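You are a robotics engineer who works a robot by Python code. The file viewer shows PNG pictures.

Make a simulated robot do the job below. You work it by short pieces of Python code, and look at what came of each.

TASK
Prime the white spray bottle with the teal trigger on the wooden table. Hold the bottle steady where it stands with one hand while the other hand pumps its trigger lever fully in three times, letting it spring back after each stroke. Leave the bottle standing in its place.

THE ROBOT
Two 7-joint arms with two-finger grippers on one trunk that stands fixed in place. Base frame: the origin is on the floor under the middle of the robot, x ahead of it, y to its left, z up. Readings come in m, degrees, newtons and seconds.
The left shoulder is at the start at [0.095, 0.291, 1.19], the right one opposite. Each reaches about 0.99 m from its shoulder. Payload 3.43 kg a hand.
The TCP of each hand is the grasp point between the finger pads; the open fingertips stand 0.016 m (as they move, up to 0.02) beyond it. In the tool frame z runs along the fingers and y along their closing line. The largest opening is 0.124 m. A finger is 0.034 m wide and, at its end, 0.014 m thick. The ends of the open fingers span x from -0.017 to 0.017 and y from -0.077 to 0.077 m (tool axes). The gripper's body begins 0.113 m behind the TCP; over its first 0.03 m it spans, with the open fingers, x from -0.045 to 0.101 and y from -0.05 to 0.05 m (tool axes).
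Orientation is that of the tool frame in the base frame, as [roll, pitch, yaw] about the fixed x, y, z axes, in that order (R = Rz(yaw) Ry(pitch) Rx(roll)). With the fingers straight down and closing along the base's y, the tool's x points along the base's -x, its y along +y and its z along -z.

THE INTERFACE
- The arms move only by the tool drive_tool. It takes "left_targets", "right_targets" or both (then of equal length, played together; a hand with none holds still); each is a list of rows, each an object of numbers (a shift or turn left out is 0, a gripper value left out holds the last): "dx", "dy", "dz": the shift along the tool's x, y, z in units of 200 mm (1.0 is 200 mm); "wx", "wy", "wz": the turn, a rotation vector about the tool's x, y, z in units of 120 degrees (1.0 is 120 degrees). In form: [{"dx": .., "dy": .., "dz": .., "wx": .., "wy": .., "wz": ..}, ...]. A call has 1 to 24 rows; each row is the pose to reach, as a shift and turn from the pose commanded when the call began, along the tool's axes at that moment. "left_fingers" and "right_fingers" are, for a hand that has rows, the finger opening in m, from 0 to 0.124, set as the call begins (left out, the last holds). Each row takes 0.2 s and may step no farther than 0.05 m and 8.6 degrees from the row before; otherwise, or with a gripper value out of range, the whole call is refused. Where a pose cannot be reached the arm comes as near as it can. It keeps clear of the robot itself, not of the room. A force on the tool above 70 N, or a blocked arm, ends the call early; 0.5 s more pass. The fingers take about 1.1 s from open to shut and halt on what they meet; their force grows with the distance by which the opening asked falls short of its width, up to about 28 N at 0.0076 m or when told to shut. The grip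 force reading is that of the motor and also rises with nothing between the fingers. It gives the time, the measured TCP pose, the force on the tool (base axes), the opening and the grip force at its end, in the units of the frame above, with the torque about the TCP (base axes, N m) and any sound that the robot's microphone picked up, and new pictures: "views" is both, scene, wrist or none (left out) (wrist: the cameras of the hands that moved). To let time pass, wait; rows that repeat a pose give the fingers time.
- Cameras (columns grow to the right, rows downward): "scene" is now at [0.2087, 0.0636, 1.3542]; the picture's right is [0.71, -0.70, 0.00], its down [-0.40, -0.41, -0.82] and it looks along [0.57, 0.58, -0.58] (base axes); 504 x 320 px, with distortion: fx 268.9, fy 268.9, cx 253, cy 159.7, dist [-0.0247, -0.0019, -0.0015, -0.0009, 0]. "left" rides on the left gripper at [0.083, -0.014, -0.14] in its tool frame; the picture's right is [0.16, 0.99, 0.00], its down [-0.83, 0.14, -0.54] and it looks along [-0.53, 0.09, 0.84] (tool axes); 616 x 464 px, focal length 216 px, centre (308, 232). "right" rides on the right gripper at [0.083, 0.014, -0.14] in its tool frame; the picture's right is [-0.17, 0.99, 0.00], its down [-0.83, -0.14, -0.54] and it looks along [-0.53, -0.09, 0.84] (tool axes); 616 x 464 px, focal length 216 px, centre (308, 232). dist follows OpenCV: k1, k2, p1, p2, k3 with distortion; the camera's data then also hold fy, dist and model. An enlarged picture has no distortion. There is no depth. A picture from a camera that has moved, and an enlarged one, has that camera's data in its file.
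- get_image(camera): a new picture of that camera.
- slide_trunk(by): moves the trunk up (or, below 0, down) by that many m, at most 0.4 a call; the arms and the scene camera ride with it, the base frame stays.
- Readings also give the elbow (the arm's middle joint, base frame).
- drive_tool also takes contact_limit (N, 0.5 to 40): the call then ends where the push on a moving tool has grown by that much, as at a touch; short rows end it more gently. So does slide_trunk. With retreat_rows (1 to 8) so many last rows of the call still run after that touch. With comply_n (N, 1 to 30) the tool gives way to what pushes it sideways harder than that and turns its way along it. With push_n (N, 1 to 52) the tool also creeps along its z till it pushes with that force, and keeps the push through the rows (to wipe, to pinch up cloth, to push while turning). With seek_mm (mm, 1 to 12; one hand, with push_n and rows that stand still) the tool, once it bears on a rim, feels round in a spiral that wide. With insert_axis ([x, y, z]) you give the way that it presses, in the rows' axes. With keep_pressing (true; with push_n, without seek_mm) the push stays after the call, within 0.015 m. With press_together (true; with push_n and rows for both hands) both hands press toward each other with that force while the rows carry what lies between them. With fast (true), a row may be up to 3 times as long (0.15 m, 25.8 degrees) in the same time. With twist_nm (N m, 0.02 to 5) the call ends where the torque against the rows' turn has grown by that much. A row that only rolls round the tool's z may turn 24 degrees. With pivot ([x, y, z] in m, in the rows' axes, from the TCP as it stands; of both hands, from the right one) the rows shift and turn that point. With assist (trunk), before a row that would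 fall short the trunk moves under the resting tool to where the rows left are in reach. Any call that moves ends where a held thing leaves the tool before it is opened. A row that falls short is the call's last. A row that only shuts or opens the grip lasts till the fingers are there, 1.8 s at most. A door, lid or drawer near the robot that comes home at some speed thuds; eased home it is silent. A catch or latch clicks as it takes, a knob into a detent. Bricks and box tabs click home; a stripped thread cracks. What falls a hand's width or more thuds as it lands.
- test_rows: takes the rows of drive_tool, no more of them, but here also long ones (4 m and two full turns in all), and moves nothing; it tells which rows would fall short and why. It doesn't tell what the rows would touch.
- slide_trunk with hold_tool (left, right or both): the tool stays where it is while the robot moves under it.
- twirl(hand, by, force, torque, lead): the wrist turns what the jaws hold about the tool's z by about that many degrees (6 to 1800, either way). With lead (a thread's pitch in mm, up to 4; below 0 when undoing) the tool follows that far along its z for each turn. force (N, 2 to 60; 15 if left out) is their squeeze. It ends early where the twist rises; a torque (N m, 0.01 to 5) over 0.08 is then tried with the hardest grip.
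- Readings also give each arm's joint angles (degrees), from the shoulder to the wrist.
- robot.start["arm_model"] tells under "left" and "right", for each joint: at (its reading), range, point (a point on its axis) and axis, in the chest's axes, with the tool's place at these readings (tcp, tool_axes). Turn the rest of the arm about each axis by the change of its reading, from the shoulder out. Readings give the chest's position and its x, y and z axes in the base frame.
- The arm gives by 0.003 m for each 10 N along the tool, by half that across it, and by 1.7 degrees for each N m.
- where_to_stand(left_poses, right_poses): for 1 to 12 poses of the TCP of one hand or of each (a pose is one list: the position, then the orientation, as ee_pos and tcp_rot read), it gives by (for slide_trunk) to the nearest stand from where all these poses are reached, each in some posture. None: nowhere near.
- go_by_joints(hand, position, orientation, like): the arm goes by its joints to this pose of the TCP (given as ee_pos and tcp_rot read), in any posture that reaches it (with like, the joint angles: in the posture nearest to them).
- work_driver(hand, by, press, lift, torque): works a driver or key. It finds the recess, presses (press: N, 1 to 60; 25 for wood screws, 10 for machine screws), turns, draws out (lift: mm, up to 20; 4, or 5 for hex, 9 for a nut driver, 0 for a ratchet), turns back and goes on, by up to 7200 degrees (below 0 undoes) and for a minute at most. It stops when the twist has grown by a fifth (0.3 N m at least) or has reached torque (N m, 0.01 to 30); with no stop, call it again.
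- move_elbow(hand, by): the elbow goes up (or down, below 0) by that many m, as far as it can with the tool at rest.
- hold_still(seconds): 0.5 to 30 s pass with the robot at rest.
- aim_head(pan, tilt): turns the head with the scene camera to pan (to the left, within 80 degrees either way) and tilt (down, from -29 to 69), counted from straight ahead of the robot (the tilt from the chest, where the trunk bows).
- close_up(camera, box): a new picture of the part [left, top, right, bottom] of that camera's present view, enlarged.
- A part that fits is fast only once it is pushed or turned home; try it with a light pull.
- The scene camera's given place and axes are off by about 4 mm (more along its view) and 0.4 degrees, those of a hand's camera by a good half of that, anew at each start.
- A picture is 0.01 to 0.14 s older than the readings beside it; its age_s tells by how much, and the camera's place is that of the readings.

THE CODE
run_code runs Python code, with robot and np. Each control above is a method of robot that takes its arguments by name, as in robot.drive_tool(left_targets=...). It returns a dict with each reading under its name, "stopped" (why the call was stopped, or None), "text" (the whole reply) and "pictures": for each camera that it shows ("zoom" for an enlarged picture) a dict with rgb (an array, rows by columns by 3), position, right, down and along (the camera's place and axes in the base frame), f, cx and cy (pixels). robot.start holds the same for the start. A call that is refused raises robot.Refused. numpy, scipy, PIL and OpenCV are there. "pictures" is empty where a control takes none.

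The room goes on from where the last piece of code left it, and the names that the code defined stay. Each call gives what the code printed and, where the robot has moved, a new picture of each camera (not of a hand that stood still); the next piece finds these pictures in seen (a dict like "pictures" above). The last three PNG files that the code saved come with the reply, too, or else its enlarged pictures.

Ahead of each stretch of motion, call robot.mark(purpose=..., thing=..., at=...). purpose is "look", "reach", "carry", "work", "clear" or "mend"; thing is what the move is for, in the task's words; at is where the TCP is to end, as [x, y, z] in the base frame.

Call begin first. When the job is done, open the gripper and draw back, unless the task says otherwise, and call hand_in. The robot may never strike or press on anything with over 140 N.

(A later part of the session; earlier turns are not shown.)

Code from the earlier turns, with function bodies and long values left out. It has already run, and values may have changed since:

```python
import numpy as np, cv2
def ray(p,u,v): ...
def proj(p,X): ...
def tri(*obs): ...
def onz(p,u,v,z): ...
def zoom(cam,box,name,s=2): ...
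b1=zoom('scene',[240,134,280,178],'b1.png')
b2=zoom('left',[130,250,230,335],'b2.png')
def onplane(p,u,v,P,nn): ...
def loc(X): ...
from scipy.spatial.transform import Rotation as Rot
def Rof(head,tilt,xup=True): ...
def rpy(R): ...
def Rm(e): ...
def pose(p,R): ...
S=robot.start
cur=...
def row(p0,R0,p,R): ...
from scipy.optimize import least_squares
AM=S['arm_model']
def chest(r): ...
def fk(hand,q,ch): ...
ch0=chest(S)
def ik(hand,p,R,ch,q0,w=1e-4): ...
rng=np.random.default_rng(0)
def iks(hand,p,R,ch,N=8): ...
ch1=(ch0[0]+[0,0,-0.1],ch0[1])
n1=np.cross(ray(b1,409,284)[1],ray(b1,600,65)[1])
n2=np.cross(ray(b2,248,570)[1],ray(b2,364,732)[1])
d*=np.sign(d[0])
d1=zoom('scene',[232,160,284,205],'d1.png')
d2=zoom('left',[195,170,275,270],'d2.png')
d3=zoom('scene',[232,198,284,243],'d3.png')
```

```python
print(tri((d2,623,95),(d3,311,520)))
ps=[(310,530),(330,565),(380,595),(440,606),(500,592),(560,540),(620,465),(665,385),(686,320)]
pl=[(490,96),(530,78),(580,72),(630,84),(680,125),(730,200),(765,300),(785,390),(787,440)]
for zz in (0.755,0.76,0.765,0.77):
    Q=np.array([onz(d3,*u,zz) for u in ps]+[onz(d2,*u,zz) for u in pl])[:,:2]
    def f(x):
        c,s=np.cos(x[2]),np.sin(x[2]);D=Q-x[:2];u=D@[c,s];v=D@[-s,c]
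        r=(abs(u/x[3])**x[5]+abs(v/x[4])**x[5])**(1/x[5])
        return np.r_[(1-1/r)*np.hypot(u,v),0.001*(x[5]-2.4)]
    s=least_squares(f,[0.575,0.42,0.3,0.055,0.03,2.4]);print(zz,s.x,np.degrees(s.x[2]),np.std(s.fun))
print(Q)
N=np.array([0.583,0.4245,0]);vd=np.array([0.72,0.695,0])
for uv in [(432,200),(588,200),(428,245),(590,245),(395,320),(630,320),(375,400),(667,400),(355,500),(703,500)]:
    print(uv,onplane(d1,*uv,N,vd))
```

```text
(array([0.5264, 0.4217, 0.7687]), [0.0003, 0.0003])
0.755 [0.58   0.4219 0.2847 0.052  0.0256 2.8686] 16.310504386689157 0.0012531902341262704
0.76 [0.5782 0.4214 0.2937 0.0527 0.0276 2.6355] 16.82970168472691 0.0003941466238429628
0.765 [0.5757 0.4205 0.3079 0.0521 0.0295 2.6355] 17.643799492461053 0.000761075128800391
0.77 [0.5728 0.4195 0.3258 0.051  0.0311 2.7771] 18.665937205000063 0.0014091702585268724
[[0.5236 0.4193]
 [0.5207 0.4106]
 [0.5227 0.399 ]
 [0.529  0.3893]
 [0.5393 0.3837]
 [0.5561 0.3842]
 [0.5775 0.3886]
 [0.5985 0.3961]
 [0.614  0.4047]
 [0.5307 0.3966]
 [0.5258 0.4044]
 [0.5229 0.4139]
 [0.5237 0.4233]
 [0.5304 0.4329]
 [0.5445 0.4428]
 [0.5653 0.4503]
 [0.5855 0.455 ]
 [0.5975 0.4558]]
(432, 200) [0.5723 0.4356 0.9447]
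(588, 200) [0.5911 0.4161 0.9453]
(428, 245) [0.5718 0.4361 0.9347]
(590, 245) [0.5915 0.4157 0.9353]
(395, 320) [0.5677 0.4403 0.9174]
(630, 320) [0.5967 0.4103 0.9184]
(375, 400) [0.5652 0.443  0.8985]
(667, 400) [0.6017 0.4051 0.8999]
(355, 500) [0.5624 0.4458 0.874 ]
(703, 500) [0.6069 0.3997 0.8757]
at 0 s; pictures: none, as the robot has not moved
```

```python
for dz in (-0.1,-0.15,-0.2):
    ch1=(ch0[0]+[0,0,dz],ch0[1])
    print('trunk',dz)
    for hd,t in [(88,12),(92,12),(96,12),(100,12)]:
        q,e=ik('right',np.array([0.577,0.421,0.835]),Rof(hd,t),ch1,np.array([105,-15,-95,55,0,15,-100.]));print('  R',hd,t,round(e,4),q.round(0),fk('right',q,ch1)[2][3])
    for t in (0,10):
      for xu in (True,False):
        for e,q in iks('left',[0.597,0.427,0.96],Rof(-73,t,xu),ch1,6)[:3]: print('  L',t,xu,round(e,4),q.round(0),fk('left',q,ch1)[2][3])
# finger pad geometry from the left hand seen by two cameras
pL,RL=cur['left']
def tool(X): return RL.T@(X-pL)
for uv in [(473,428),(492,275),(490,716),(388,428),(415,292)]:
    print(uv,[tool(onplane(d2,*uv,pL+RL[:,0]*x,RL[:,0])) for x in (0.0125,-0.0125)])
```

```text
trunk -0.1
  R 88 12 0.0 [ 106.  -19. -100.   49.   -2.   16. -104.] [ 0.43   -0.1337  0.9787]
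  R 92 12 0.0 [ 107.  -21. -101.   44.   -2.   24. -104.] [ 0.4258 -0.1223  0.9826]
  R 96 12 0.0023 [ 106.  -23.  -98.   38.   -6.   31. -109.] [ 0.4198 -0.1113  0.9822]
  R 100 12 0.0107 [ 107.  -23.  -99.   37.   -6.   34. -108.] [ 0.421  -0.1114  0.9856]
  L 0 True 0.0 [  91.   80.  -72.   87.    4.   68. -102.] [0.18   0.6654 1.0481]
  L 0 True 0.1451 [ 107.   34.   95.    2.   -0. -115.   76.] [0.3854 0.5305 1.0029]
  L 0 True 0.1451 [ 107.   34.   95.    2.   -0. -115.   76.] [0.3854 0.5305 1.0029]
  L 0 False 0.0 [ 66.  62.  -9.  76. -75.  56.  30.] [0.2203 0.6282 0.9501]
  L 0 False 0.0 [ 95.  81. -77.  87.   7.  68.  80.] [0.1812 0.6655 1.0515]
  L 0 False 0.0677 [170.  44. 147.  98.  84.  27. 108.] [0.2975 0.5714 1.2634]
  L 10 True 0.0 [  74.   71.  -25.   82.  -65.   56. -141.] [0.2076 0.6499 1.003 ]
  L 10 True 0.0 [ 156.   78. -145.   89.   15.   64.  -95.] [0.192  0.6638 1.1204]
  L 10 True 0.0 [-23. 123.  -4.  78.  81.  48. -58.] [0.2887 0.6135 1.1795]
  L 10 False 0.0 [ 72.  62. -10.  77. -84.  46.  29.] [0.2338 0.6298 0.9674]
  L 10 False 0.0 [ 157.   78. -147.   89.   16.   64.   86.] [0.193  0.6634 1.1221]
  L 10 False 0.0 [-18. 107.  20.  87.  34.  62.  96.] [0.2096 0.6564 1.1418]
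trunk -0.15
  R 88 12 0.0 [ 111.  -18.  -98.   55.   -4.   13. -101.] [ 0.443  -0.1443  0.9574]
  R 92 12 0.0 [ 111.  -19.  -98.   50.   -5.   21. -101.] [ 0.4399 -0.135   0.9613]
  R 96 12 0.0 [ 112.  -21.  -99.   44.   -5.   29. -101.] [ 0.4343 -0.1218  0.9646]
  R 100 12 0.0035 [ 112.  -23.  -99.   39.   -6.   35. -103.] [ 0.4291 -0.1113  0.9655]
  L 0 True 0.0 [  73.   79.  -37.   88.  -22.   66. -112.] [0.1742 0.6648 0.9841]
  L 0 True 0.0 [  89.   82.  -62.   89.   -5.   67. -102.] [0.1721 0.668  1.0066]
  L 0 True 0.0437 [ 137.   56. -124.   52.  -84.  112.  172.] [0.3317 0.5944 1.0773]
  L 0 False 0.0 [ 134.   81. -119.   88.   24.   66.   95.] [0.1833 0.6671 1.0408]
  L 0 False 0.0 [-39. 100.  50.  87.  31.  65. 100.] [0.1894 0.6655 1.0494]
  L 0 False 0.0 [ 67.  69. -14.  83. -58.  61.  47.] [0.2001 0.648  0.9371]
  L 10 True 0.0 [ 123.   83.  -90.   90.  -23.   64. -112.] [0.1768 0.6685 1.0396]
  L 10 True 0.0 [ -7. 105.  18.  89.  25.  64. -84.] [0.1906 0.6599 1.1042]
  L 10 True 0.0 [  96.   80.  -56.   88.  -39.   62. -121.] [0.1842 0.666  1.0151]
  L 10 False 0.0 [ 83.  76. -35.  85. -56.  59.  50.] [0.1981 0.6596 0.9885]
  L 10 False 0.0 [110.  82. -74.  89. -29.  63.  65.] [0.179  0.6679 1.0296]
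  L 10 False 0.0 [-11. 102.  27.  90.  12.  65.  89.] [0.1818 0.6644 1.0886]
trunk -0.2
  R 88 12 0.0 [115. -17. -95.  58.  -7.  11. -98.] [ 0.4515 -0.1509  0.937 ]
  R 92 12 0.0 [116. -18. -96.  54.  -7.  19. -99.] [ 0.4487 -0.1428  0.9405]
  R 96 12 0.0 [ 116.  -20.  -94.   48.  -10.   26. -101.] [ 0.4435 -0.1312  0.9399]
  R 100 12 0.0 [117. -22. -98.  41.  -7.  35. -99.] [ 0.4365 -0.1152  0.9455]
  L 0 True 0.0 [  75.   78.  -29.   88.  -33.   65. -113.] [0.1796 0.664  0.9366]
  L 0 True 0.0 [-17. 103.  29.  87.  42.  64. -69.] [0.1926 0.6624 1.0334]
  L 0 True 0.0 [  74.   77.  -27.   88.  -35.   65. -114.] [0.1813 0.6632 0.9336]
  L 0 False 0.0 [108.  83. -77.  90.  -2.  66.  86.] [0.1692 0.6699 0.9778]
  L 0 False 0.0 [ 75.  60.  -0.  78. -84.  50.  39.] [0.2465 0.6244 0.8676]
  L 0 False 0.0 [-23. 100.  41.  89.  29.  65. 104.] [0.1812 0.6666 1.0176]
  L 10 True 0.0 [ 170.   80. -141.   91.   -4.   66.  -95.] [0.1716 0.6671 1.0347]
  L 10 True 0.0 [  2. 108.  11.  89.  30.  64. -76.] [0.1867 0.6558 1.079 ]
  L 10 True 0.0 [ 104.   80.  -56.   87.  -45.   62. -119.] [0.1897 0.6652 0.9763]
  L 10 False 0.0 [115.  82. -71.  89. -37.  63.  66.] [0.1827 0.6672 0.9885]
  L 10 False 0.0 [ 89.  73. -29.  83. -68.  56.  48.] [0.2165 0.6544 0.9416]
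  L 10 False 0.0565 [ 102.   58.  -59.   55.   84.  115. -172.] [0.315  0.6015 0.9236]
(473, 428) [array([ 0.0125, -0.0569, -0.0256]), array([-0.0125, -0.072 ,  0.0153])]
(492, 275) [array([ 0.0125, -0.0629, -0.0037]), array([-0.0125, -0.0802,  0.0451])]
(490, 716) [array([ 0.0125, -0.0462, -0.0546]), array([-0.0125, -0.0575, -0.024 ])]
(388, 428) [array([ 0.0125, -0.0617, -0.0271]), array([-0.0125, -0.0786,  0.0133])]
(415, 292) [array([ 0.0125, -0.0669, -0.0081]), array([-0.0125, -0.0855,  0.0391])]
at 0 s; pictures: none, as the robot has not moved
```

```python
print(robot.where_to_stand(right_poses=[pose([0.577,0.421,0.83],Rof(92,11))],left_poses=[pose([0.597,0.427,0.96],Rof(-73,5,False))])['text'])
def upd(r):
    global last
    last=r
    for hd in('left','right'):
        if hd+'_ee_pos' in r: cur[hd]=(np.array(r[hd+'_ee_pos']),Rm(r[hd+'_tcp_rot']))
def Rz(a): return Rot.from_euler('z',a,degrees=True).as_matrix()
def swing_path(p0,R0,p1,R1,N,extra=0,bulge=(0,0,0)):
    z0,z1=R0[:,2],R1[:,2];ax=np.cross(z0,z1);an=np.arctan2(np.linalg.norm(ax),z0@z1);ax=ax/max(np.linalg.norm(ax),1e-9)
    Rs=Rot.from_rotvec(ax*an).as_matrix()@R0
    D=Rs.T@R1;tw=np.degrees(np.arctan2(D[1,0],D[0,0]))+extra
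    print('swing',np.degrees(an),'twist',tw)
    return [(p0+(np.array(p1)-p0)*s+np.array(bulge)*4*s*(1-s),Rot.from_rotvec(ax*an*s).as_matrix()@R0@Rz(tw*s)) for s in np.arange(1,N+1)/N]
def rows(hand,path): return [row(*cur[hand],p,R) for p,R in path]
RR=Rof(92,11);pre=np.array([0.577,0.421,0.83])-0.11*RR[:,2]
for xu,ex in [(True,0),(True,360),(True,-360),(False,0)]:
    pa=swing_path(*cur['right'],pre+[0,0,0.18],Rof(92,11,xu),24,ex)
    try: print(xu,ex,robot.test_rows(right_targets=rows('right',pa))['text'])
    except Exception as e: print(e)
RLp=Rof(-73,5,False);preL=np.array([0.597,0.427,0.965])-0.09*RLp[:,2];print(pre,preL)
pa=swing_path(*cur['left'],preL+[0,0,0.18],RLp,20)
print(robot.test_rows(left_targets=rows('left',pa))['text'])
```

```text
by: None
swing 79.00350688991686 twist 88.08238549729471
True 0 right hand would fall short: row 5, 6, 7, 8, 9, 10, 11, 12, 13, 14, 15, 16, 17, 18, 19, 20, 21, 22, 23, 24 (row 5: joint 5, 7 at its end (1 is at the shoulder); short by 0.009 m and 1.0 degrees; another posture of the arm reaches the last pose; with assist the robot looks for a place from which the rows are in reach)
swing 79.00350688991686 twist 448.0823854972947
True 360 right hand would fall short: row 2, 3, 4, 5, 6, 7, 8, 9, 10, 14, 15, 16, 17, 18, 19, 20, 21, 22, 23, 24 (row 2: joint 5, 7 at its end (1 is at the shoulder); short by 0.018 m and 11.0 degrees; another posture of the arm reaches the last pose; with assist the robot looks for a place from which the rows are in reach)
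swing 79.00350688991686 twist -271.9176145027053
True -360 right hand would fall short: row 14, 15, 16, 17, 18, 19, 20, 21, 22, 23, 24 (row 14: joint 2 at its end (1 is at the shoulder); short by 0.012 m and 4.0 degrees; another posture of the arm reaches the last pose; with assist the robot looks for a place from which the rows are in reach)
swing 79.00350688991686 twist -91.9176145027053
False 0 right hand would fall short: row 14, 15, 16, 17, 18, 19, 20, 21, 22, 23, 24 (row 14: joint 2 at its end (1 is at the shoulder); short by 0.01 m and 1.0 degrees; another posture of the arm reaches the last pose; with assist the robot looks for a place from which the rows are in reach)
[0.5808 0.3131 0.851 ] [0.5708 0.5127 0.9728]
swing 84.99999999999999 twist 73.2
every row is in reach
at 0 s; pictures: scene
```

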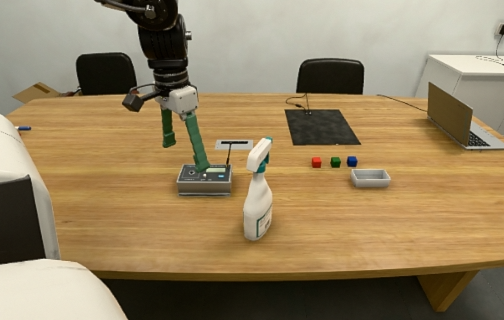

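```python
Lp=pose([0.597,0.427,0.96],Rof(-73,5,False))
for P in ([0.577,0.421,0.83],[0.577,0.428,0.84]):
  print(P)
  for head in (70,75,80,84,88,92):
    print(head,[ (tilt,robot.where_to_stand(right_poses=[pose(P,Rof(head,tilt,True))])['by'],robot.where_to_stand(right_poses=[pose(P,Rof(head,tilt,True))],left_poses=[Lp])['by']) for tilt in (2,6,10,14,18)])
```

```text
[0.577, 0.421, 0.83]
70 [(2, -0.2, -0.2), (6, -0.2, -0.2), (10, -0.2, -0.2), (14, -0.2, -0.2), (18, -0.1, -0.1)]
75 [(2, -0.3, -0.3), (6, -0.2, -0.2), (10, -0.2, -0.2), (14, -0.2, -0.2), (18, -0.1, -0.1)]
80 [(2, -0.3, -0.3), (6, -0.2, -0.2), (10, -0.2, -0.2), (14, -0.2, -0.2), (18, -0.1, -0.1)]
84 [(2, -0.3, -0.3), (6, -0.2, -0.2), (10, -0.2, -0.2), (14, -0.2, -0.2), (18, -0.1, -0.1)]
88 [(2, -0.3, -0.3), (6, -0.2, -0.2), (10, -0.2, -0.2), (14, None, None), (18, -0.1, -0.1)]
92 [(2, -0.2, -0.2), (6, -0.2, -0.2), (10, None, None), (14, None, None), (18, None, None)]
[0.577, 0.428, 0.84]
70 [(2, -0.2, -0.2), (6, -0.2, -0.2), (10, -0.2, -0.2), (14, -0.2, -0.2), (18, -0.1, -0.1)]
75 [(2, -0.2, -0.2), (6, -0.2, -0.2), (10, -0.2, -0.2), (14, -0.2, -0.2), (18, -0.1, -0.1)]
80 [(2, -0.2, -0.2), (6, -0.2, -0.2), (10, -0.2, -0.2), (14, -0.1, -0.1), (18, -0.1, -0.1)]
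84 [(2, -0.2, -0.2), (6, -0.2, -0.2), (10, -0.2, -0.2), (14, -0.1, -0.1), (18, -0.1, -0.1)]
88 [(2, -0.2, -0.2), (6, -0.2, -0.2), (10, None, None), (14, None, None), (18, None, None)]
92 [(2, -0.2, -0.2), (6, None, None), (10, None, None), (14, None, None), (18, None, None)]
at 0 s; pictures: scene
```

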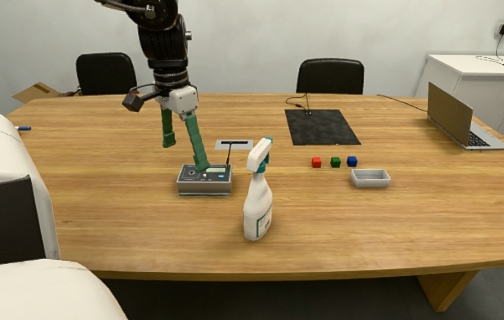

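```python
p0,R0=cur['left']
pa=[(p0+[0,0,0.04*i],R0) for i in range(1,6)]+swing_path(p0+[0,0,0.2],R0,preL+[0,0,0.2],RLp,18,bulge=(0,0.04,0))
print(robot.test_rows(left_targets=rows('left',pa))['text'])
ch1=(ch0[0]+[0,0,-0.2],ch0[1])
RR=Rof(88,7);G=np.array([0.577,0.421,0.836]);pre=G-0.16*RR[:,2]+[0,0,0.03]
q1,e=ik('right',pre,RR,ch1,np.array([105,-5,-85,75,0,0,-100.]));print(pre,q1,e)
q0=np.array(S['right_joint angles'])
for s in np.linspace(0,1,11):
    p,R,pts=fk('right',q0+(q1-q0)*s,ch1);print(round(s,1),p,R[:,2],pts[3],pts[5])
```

```text
swing 84.99999999999999 twist 73.2
every row is in reach
[0.5715 0.2623 0.8855] [ 113.7852    9.8707  -87.1979   90.5806   -9.3833    6.0539 -100.6262] 2.27024622699669e-08
0.0 [ 0.5254 -0.4004  0.8462] [-0.0011  0.0001 -1.    ] [ 0.2792 -0.544   1.2176] [ 0.5257 -0.4005  1.0912]
0.1 [ 0.536  -0.4722  0.8498] [ 0.1601  0.1497 -0.9757] [ 0.2084 -0.6046  1.186 ] [ 0.4968 -0.5089  1.0889]
0.2 [ 0.5434 -0.5167  0.8295] [ 0.3178  0.2955 -0.9009] [ 0.1544 -0.6481  1.1254] [ 0.4655 -0.5892  1.0502]
0.3 [ 0.5609 -0.5235  0.7925] [ 0.4499  0.4329 -0.7811] [ 0.1278 -0.6717  1.046 ] [ 0.4506 -0.6296  0.9839]
0.4 [ 0.5947 -0.4865  0.754 ] [ 0.5383  0.5601 -0.6297] [ 0.1341 -0.674   0.9616] [ 0.4628 -0.6237  0.9083]
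0.5 [ 0.6406 -0.4058  0.7309] [ 0.5712  0.6765 -0.4649] [ 0.172  -0.6548  0.8868] [ 0.5007 -0.5716  0.8449]
0.6 [ 0.6847 -0.2883  0.7351] [ 0.5442  0.7807 -0.3071] [ 0.2343 -0.6156  0.8346] [ 0.5513 -0.4796  0.8104]
0.7 [ 0.7087 -0.1464  0.7672] [ 0.4606  0.8697 -0.1775] [ 0.3092 -0.559   0.8131] [ 0.5959 -0.3595  0.8107]
0.8 [0.6982 0.0036 0.8158] [ 0.3324  0.9383 -0.0953] [ 0.3825 -0.4888  0.8247] [ 0.6168 -0.2263  0.8392]
0.9 [0.6492 0.1448 0.8618] [ 0.1809  0.9807 -0.0751] [ 0.4411 -0.4094  0.8654] [ 0.6049 -0.0955  0.8802]
1.0 [0.5715 0.2623 0.8855] [ 0.0346  0.992  -0.1219] [ 0.4749 -0.3252  0.9265] [0.563  0.0192 0.9154]
at 0 s; pictures: scene
```

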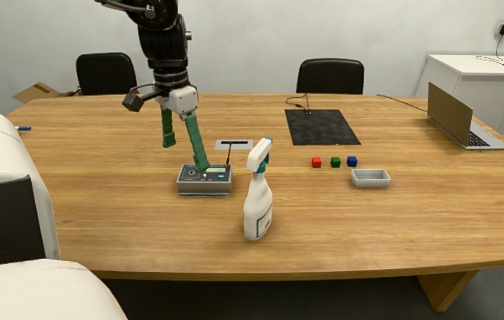

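```python
pre=G-0.17*RR[:,2]+[0,0,0.02]
q1,e=ik('right',pre+[0,0,0.2],RR,ch0,np.array([118,5,-95,85,0,0,-95.]));print(pre,q1,e)
robot.mark(purpose='reach',thing='white spray bottle',at=[float(v) for v in G])
try:
    r=robot.go_by_joints(hand='right',position=[float(v) for v in pre+[0,0,0.2]],orientation=rpy(RR),like=[float(v) for v in q1]);upd(r);print(r['text'])
except robot.Refused as e: print('refused',e)
```

```text
[0.5711 0.2524 0.8767] [118.6344  11.1162 -96.2308  91.7623  -0.6353   6.6604 -96.0729] 2.011815376303286e-08
t: 7.8
left_ee_pos: [0.4584, 0.5424, 1.0056]
left_tcp_rot: [-180.0, 0.0, -179.8]
left_contact_force: [-0.6, -0.5, 0.0]
left_torque: [0.0, 0.0, 0.03]
left_finger_gap: 0.1237
left_grip_force: 0.1
left_joint angles: [18.5, 126.6, 8.0, 113.2, -65.5, 28.0, 127.0]
left_elbow: [0.1853, 0.5953, 1.406]
right_ee_pos: [0.572, 0.2537, 1.0777]
right_tcp_rot: [-179.6, -83.1, 87.5]
right_contact_force: [0.4, -0.7, -0.2]
right_torque: [-0.03, 0.04, -0.02]
right_finger_gap: 0.124
right_grip_force: 0.1
right_joint angles: [117.2, 11.2, -94.2, 91.6, -2.3, 6.7, -97.4]
right_elbow: [0.4751, -0.3332, 1.1456]
trunk travel left (down, up): [-0.343, 0.248]
chest position: [0.0784, 0.0007, 1.2021]
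chest axes: [[0.8324, 0.0, -0.5541], [0.0, 1.0, 0.0], [0.5541, 0.0, 0.8324]]
head pan, tilt: [45.6, 35.1]
at 8 s; pictures: scene, right
```

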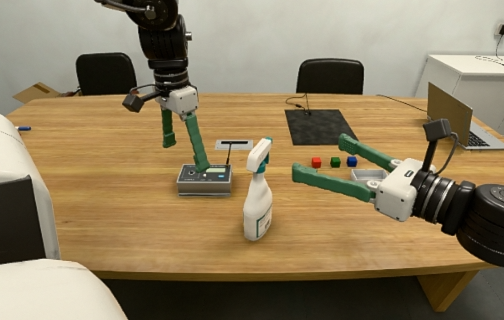

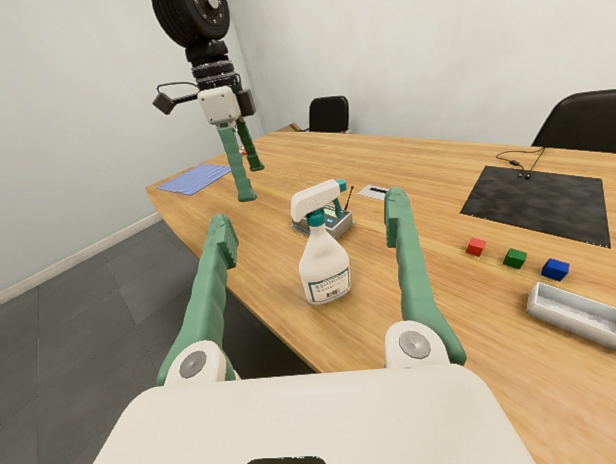

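```python
e1=zoom('right',[280,170,365,235],'e1.png')
e2=zoom('right',[275,225,375,310],'e2.png')
r=robot.slide_trunk(by=-0.2,hold_tool='left');upd(r);print(r['text'])
```

```text
t: 11.4
left_ee_pos: [0.4568, 0.542, 1.0067]
left_tcp_rot: [-180.0, 0.0, -179.8]
left_contact_force: [-0.2, 0.6, 0.1]
left_torque: [0.0, 0.0, -0.02]
left_finger_gap: 0.1237
left_grip_force: 0.0
left_joint angles: [45.8, 142.5, 6.5, 102.3, -84.0, 52.9, 107.4]
left_elbow: [0.1671, 0.5201, 1.293]
right_ee_pos: [0.5714, 0.2534, 0.8764]
right_tcp_rot: [-178.9, -83.2, 86.9]
right_contact_force: [0.0, -0.1, 0.9]
right_torque: [0.02, -0.03, -0.01]
right_finger_gap: 0.124
right_grip_force: 0.0
right_joint angles: [113.0, 11.2, -74.6, 100.7, -20.9, -3.0, -107.3]
right_elbow: [0.506, -0.3354, 0.8589]
trunk travel left (down, up): [-0.143, 0.448]
chest position: [0.1302, -0.0012, 0.9978]
chest axes: [[0.725, 0.0, -0.6887], [0.0, 1.0, 0.0], [0.6887, 0.0, 0.725]]
head pan, tilt: [45.6, 35.1]
at 11 s; pictures: scene, right, e1.png, e2.png
```

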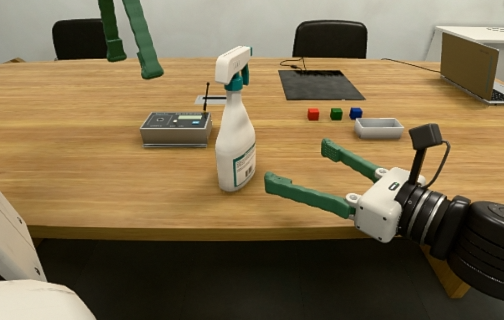

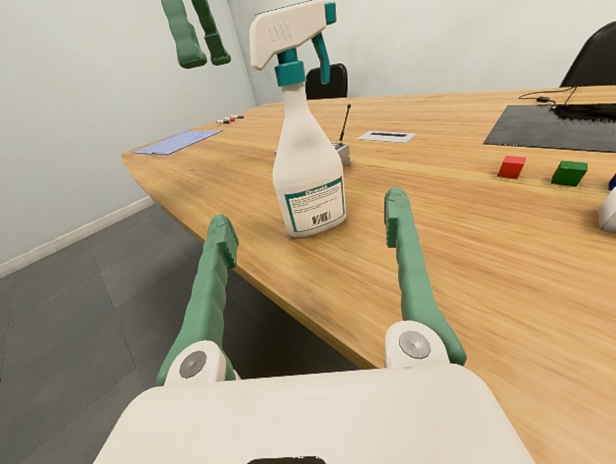

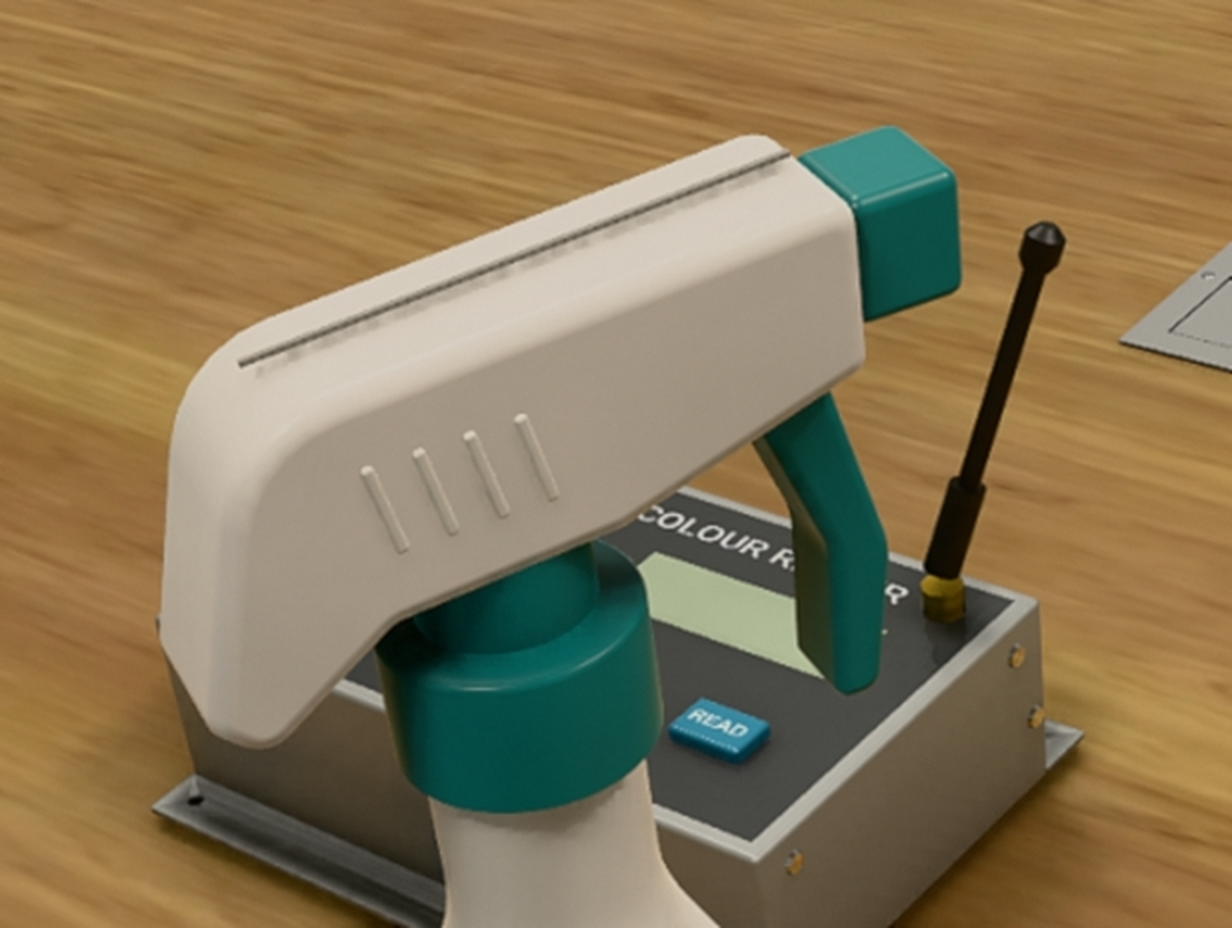

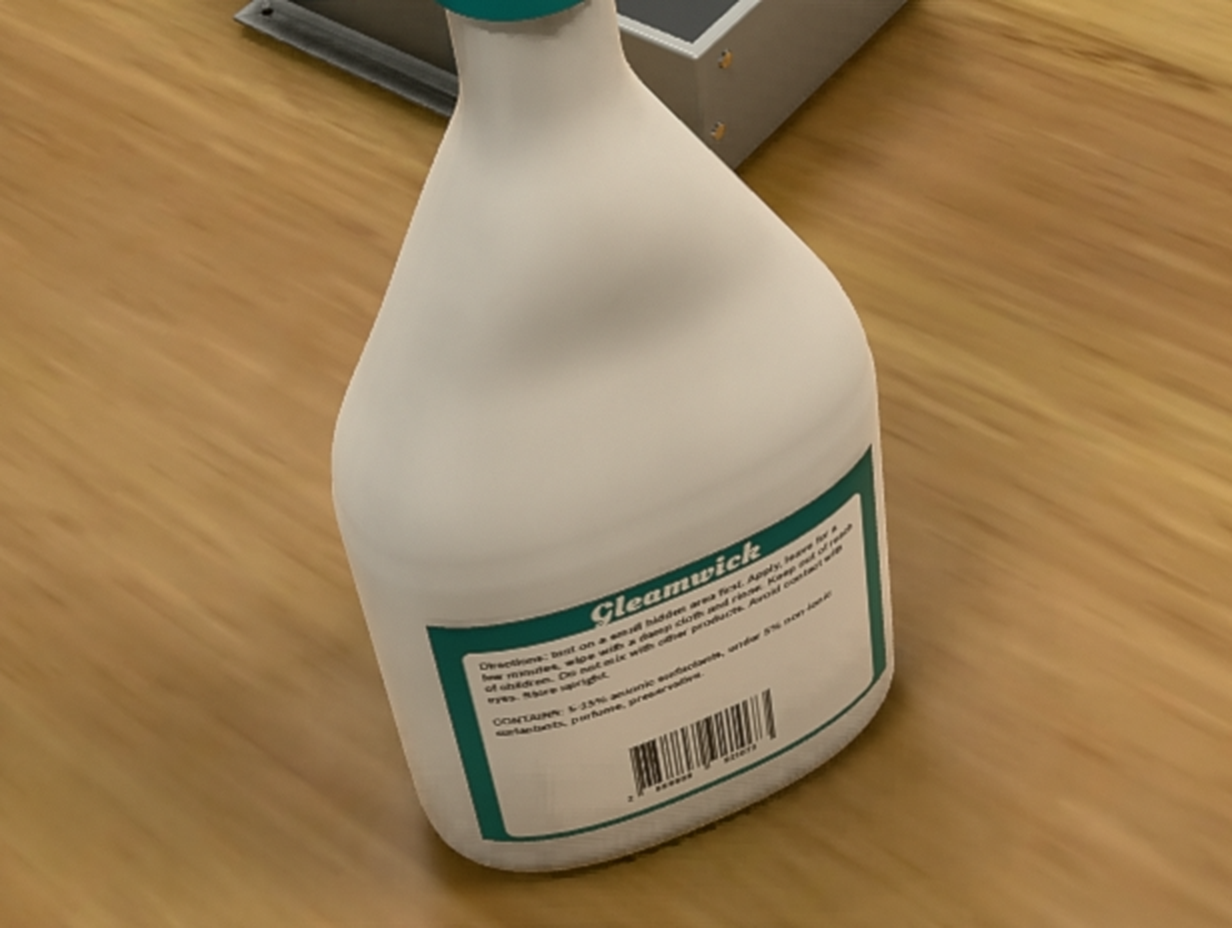

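```python
f1=zoom('right',[235,0,355,100],'f1.png')
f2=zoom('right',[250,130,370,245],'f2.png')
f3=zoom('scene',[205,42,265,102],'f3.png')
```

```text
at 11 s; pictures: f1.png, f2.png, f3.png
```

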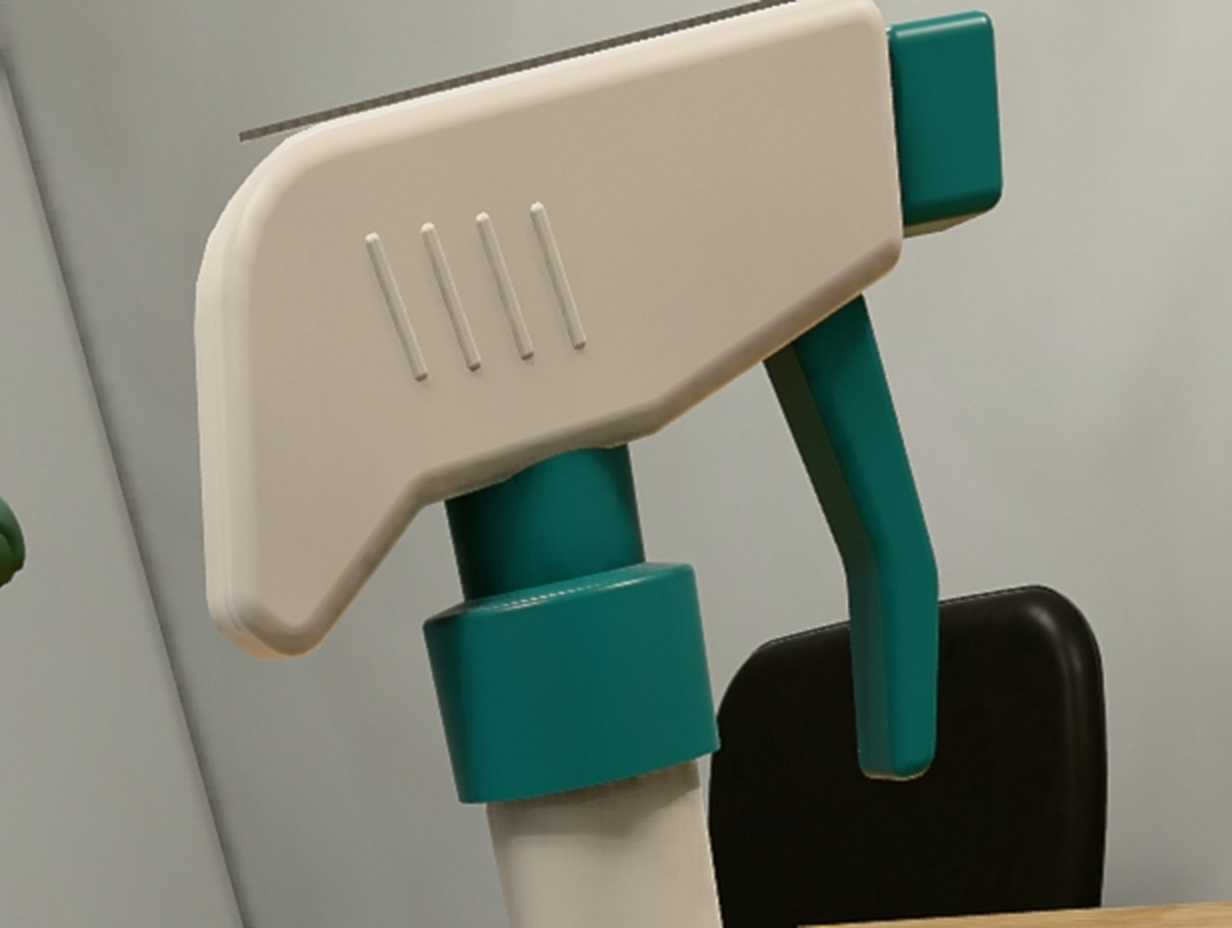

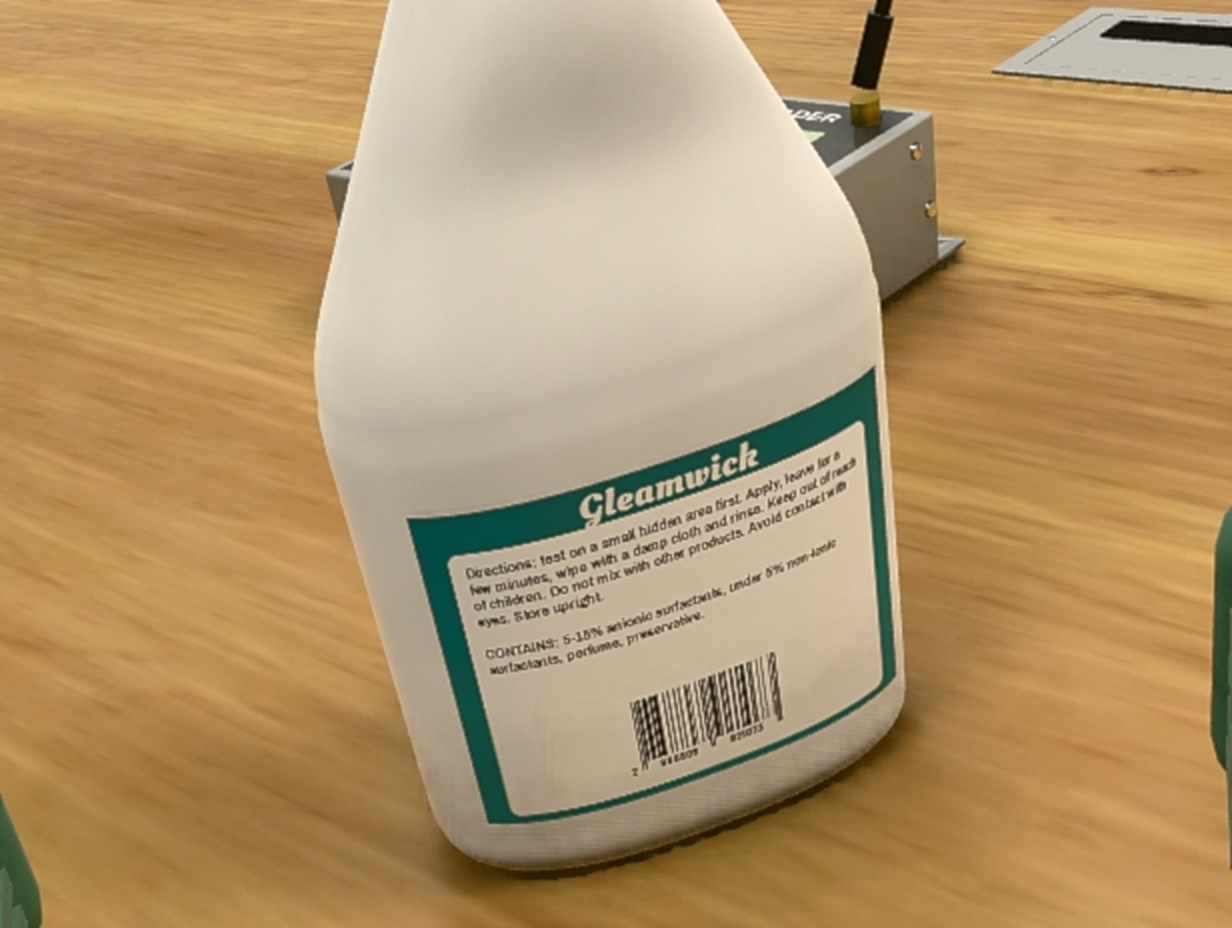

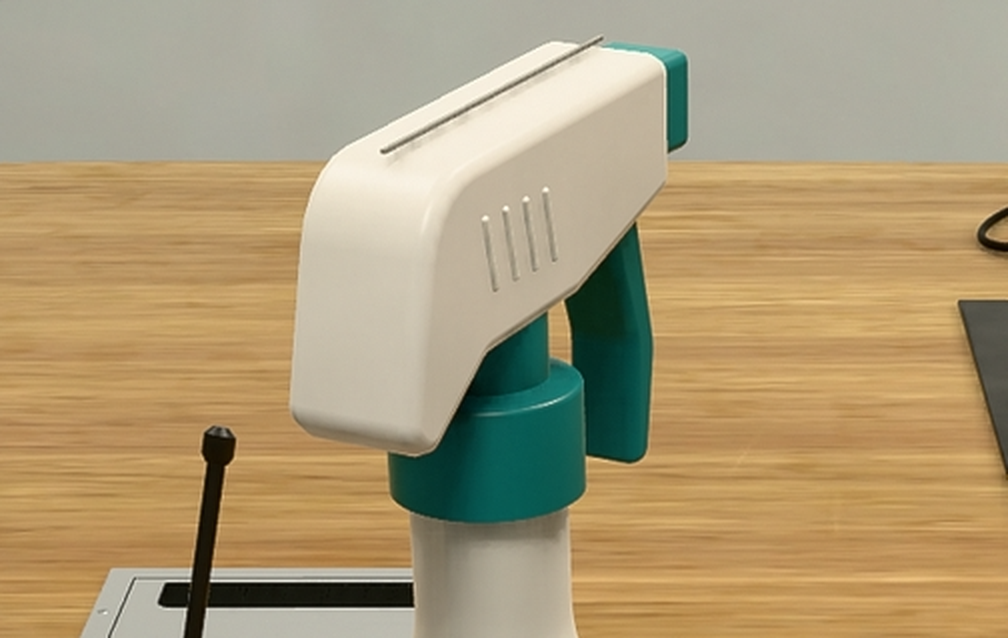

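```python
T={}
for nm,obs in dict(line0=[(e1,238,363),(f1,240,136),(f3,382,151),(b1,409,284),(b2,248,570)],
 line1=[(e1,790,154),(f3,603,39),(b1,600,65)],
 rib1=[(e1,367,469),(f1,372,237),(f3,485,218),(b1,506,332)],
 rib4=[(e1,521,417),(f1,536,206),(f3,546,189),(b1,559,273)],
 noz=[(e1,950,174),(f1,986,14),(f3,683,52),(b1,679,58)],
 tip=[(e1,860,690),(f1,912,775),(f3,637,460),(b1,621,429)],
 labTL=[(e2,427,626),(f2,408,518),(d3,485,307)],labBL=[(e2,482,839),(f2,487,823),(d3,484,561)],
 labTR=[(e2,871,444),(f2,875,366)],labBR=[(e2,886,670),(f2,895,679)]).items():
    T[nm]=tri(*obs)[0];print(nm,tri(*obs),tri(*obs[:2]))
for a,b in [('line0','line1'),('labTL','labTR'),('labBL','labBR')]:
    d=T[b]-T[a];print(np.degrees(np.arctan2(d[1],d[0])),d)
```

```text
line0 (array([0.5521, 0.4145, 1.0196]), [0.0044, 0.0068, 0.0063, 0.0047, 0.001]) (array([0.5502, 0.4175, 1.0133]), [0.0001, 0.0001])
line1 (array([0.6127, 0.4294, 1.0277]), [0.0069, 0.003, 0.004]) (array([0.6106, 0.4249, 1.0274]), [0.0047, 0.0047])
rib1 (array([0.5643, 0.4063, 1.009 ]), [0.0046, 0.0067, 0.0063, 0.0047]) (array([0.562 , 0.4086, 1.0029]), [0.0001, 0.0001])
rib4 (array([0.5814, 0.4115, 1.0092]), [0.0049, 0.0068, 0.0064, 0.005]) (array([0.5792, 0.4137, 1.0029]), [0.0001, 0.0001])
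noz (array([0.6325, 0.4333, 1.0179]), [0.0058, 0.0068, 0.007, 0.0053]) (array([0.6305, 0.4346, 1.0115]), [0.0002, 0.0002])
tip (array([0.6165, 0.4281, 0.9525]), [0.0041, 0.0071, 0.0061, 0.0049]) (array([0.6148, 0.4319, 0.9453]), [0.0001, 0.0001])
labTL (array([0.5385, 0.3883, 0.838 ]), [0.0016, 0.0038, 0.0046]) (array([0.5362, 0.3933, 0.8312]), [0.0001, 0.0001])
labBL (array([0.5379, 0.3868, 0.7713]), [0.0014, 0.0038, 0.0039]) (array([0.5354, 0.3942, 0.7608]), [0.0001, 0.0001])
labTR (array([0.6227, 0.4201, 0.8307]), [0.0002, 0.0002]) (array([0.6227, 0.4201, 0.8307]), [0.0002, 0.0002])
labBR (array([0.6223, 0.4202, 0.76  ]), [0.0, 0.0]) (array([0.6223, 0.4202, 0.76  ]), [0.0, 0.0])
13.829069313119097 [0.0606 0.0149 0.0081]
20.68588693787809 [ 0.0842  0.0318 -0.0073]
21.63616411580333 [ 0.0844  0.0335 -0.0113]
at 11 s; pictures: none, as the robot has not moved
```

```python
g1=zoom('right',[190,205,270,275],'g1.png')
g2=zoom('right',[360,182,440,252],'g2.png')
g3=zoom('left',[355,208,435,278],'g3.png')
```

```text
at 11 s; pictures: g1.png, g2.png, g3.png
```

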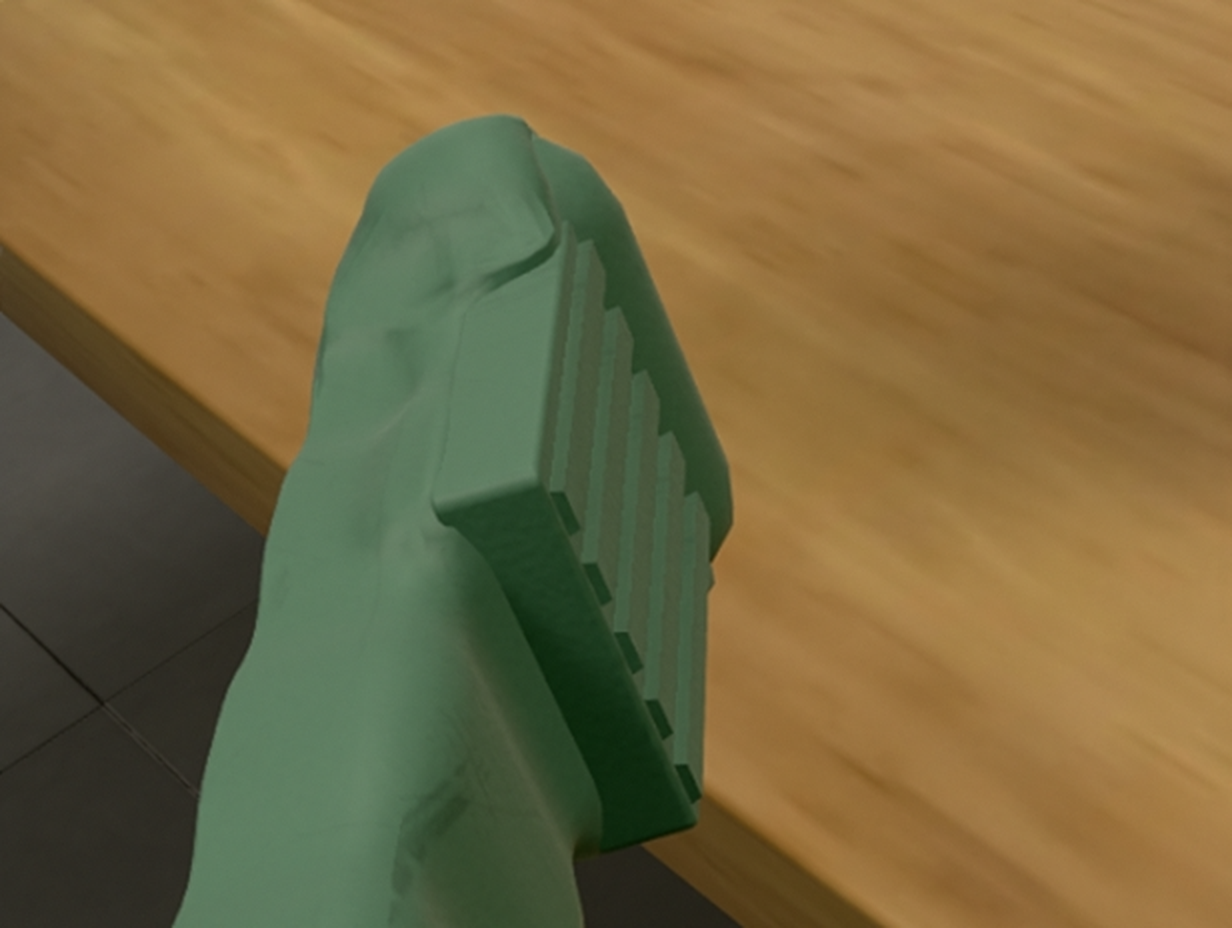

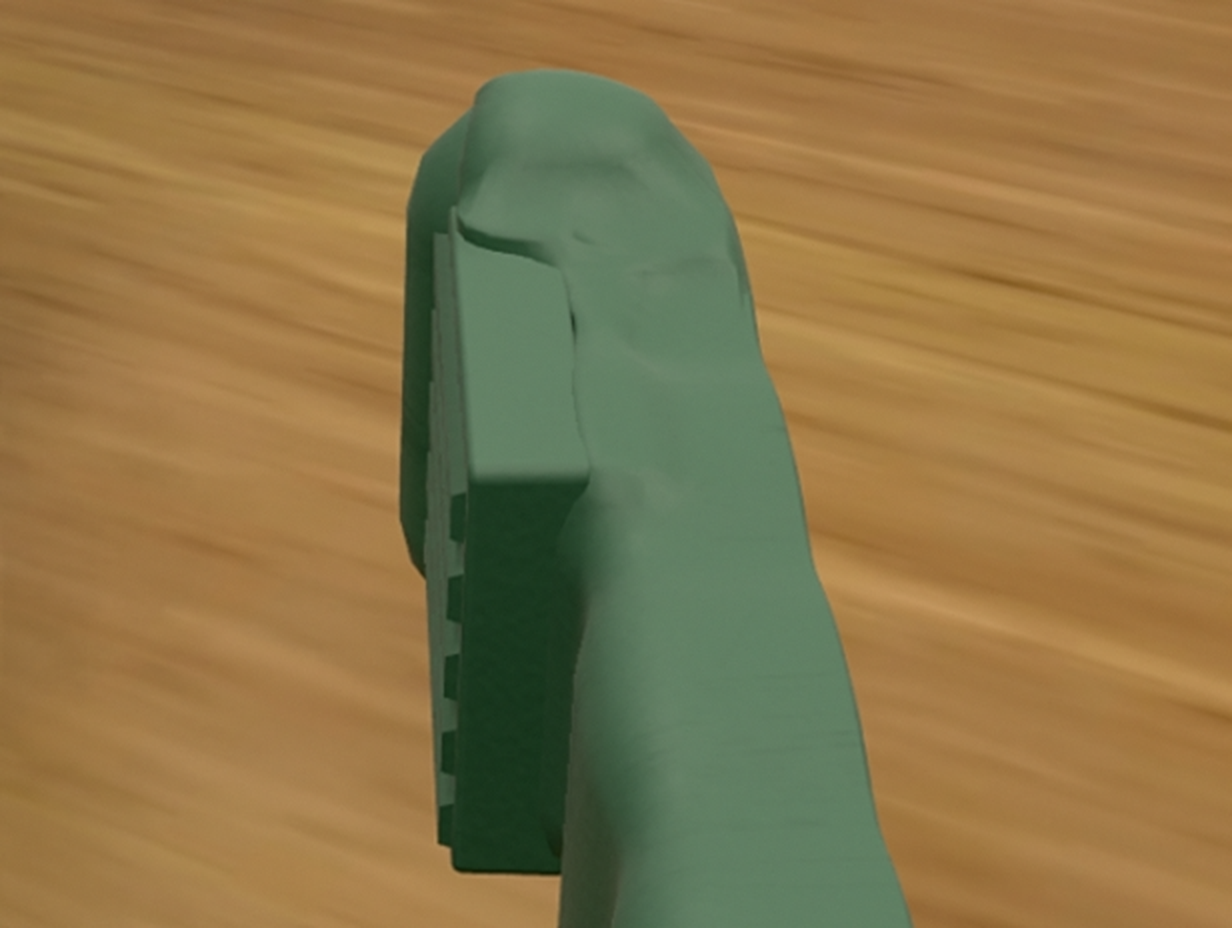

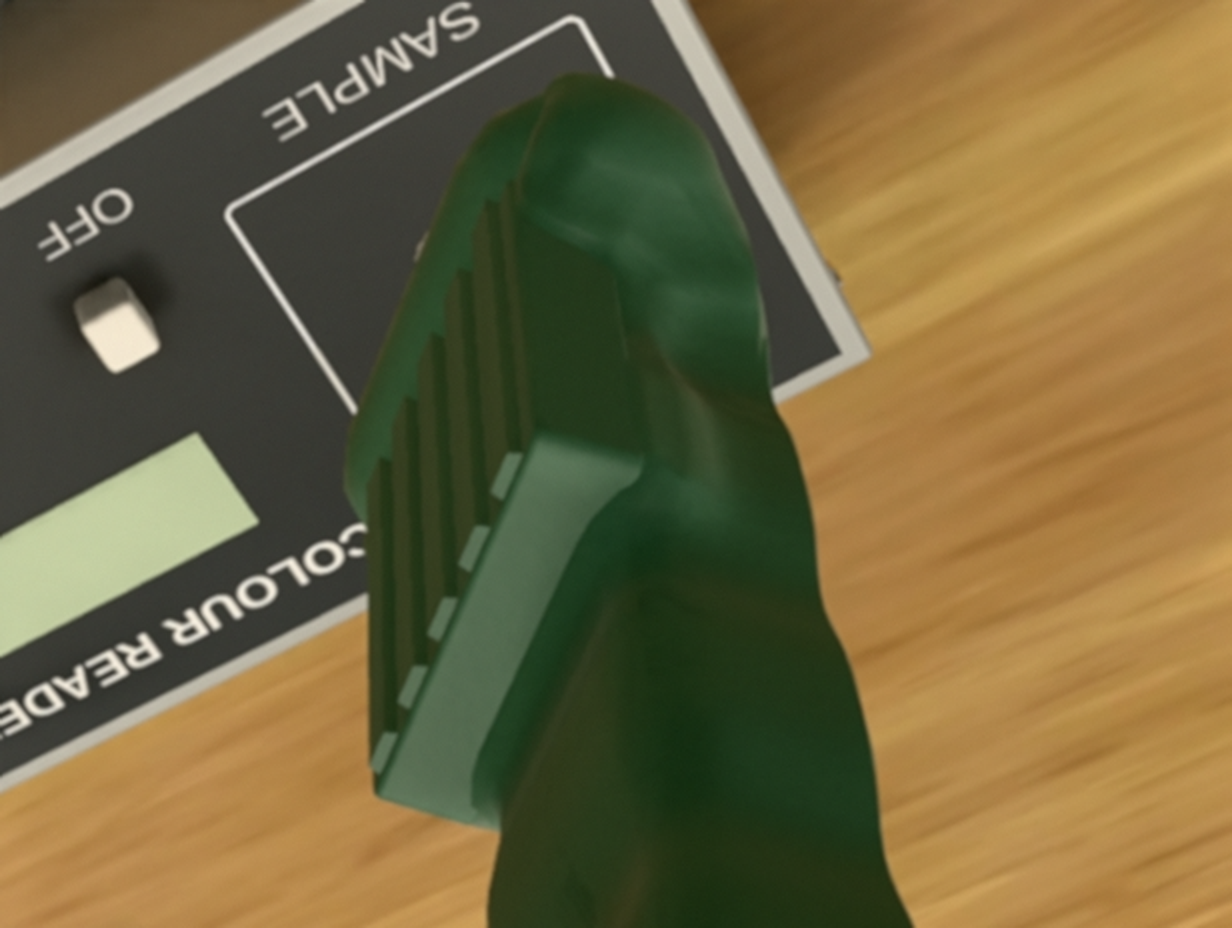

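```python
g4=zoom('scene',[258,130,368,205],'g4.png')
g5=zoom('scene',[95,30,175,85],'g5.png')
g6=zoom('right',[165,20,245,80],'g6.png')
```

```text
at 11 s; pictures: g4.png, g5.png, g6.png
```

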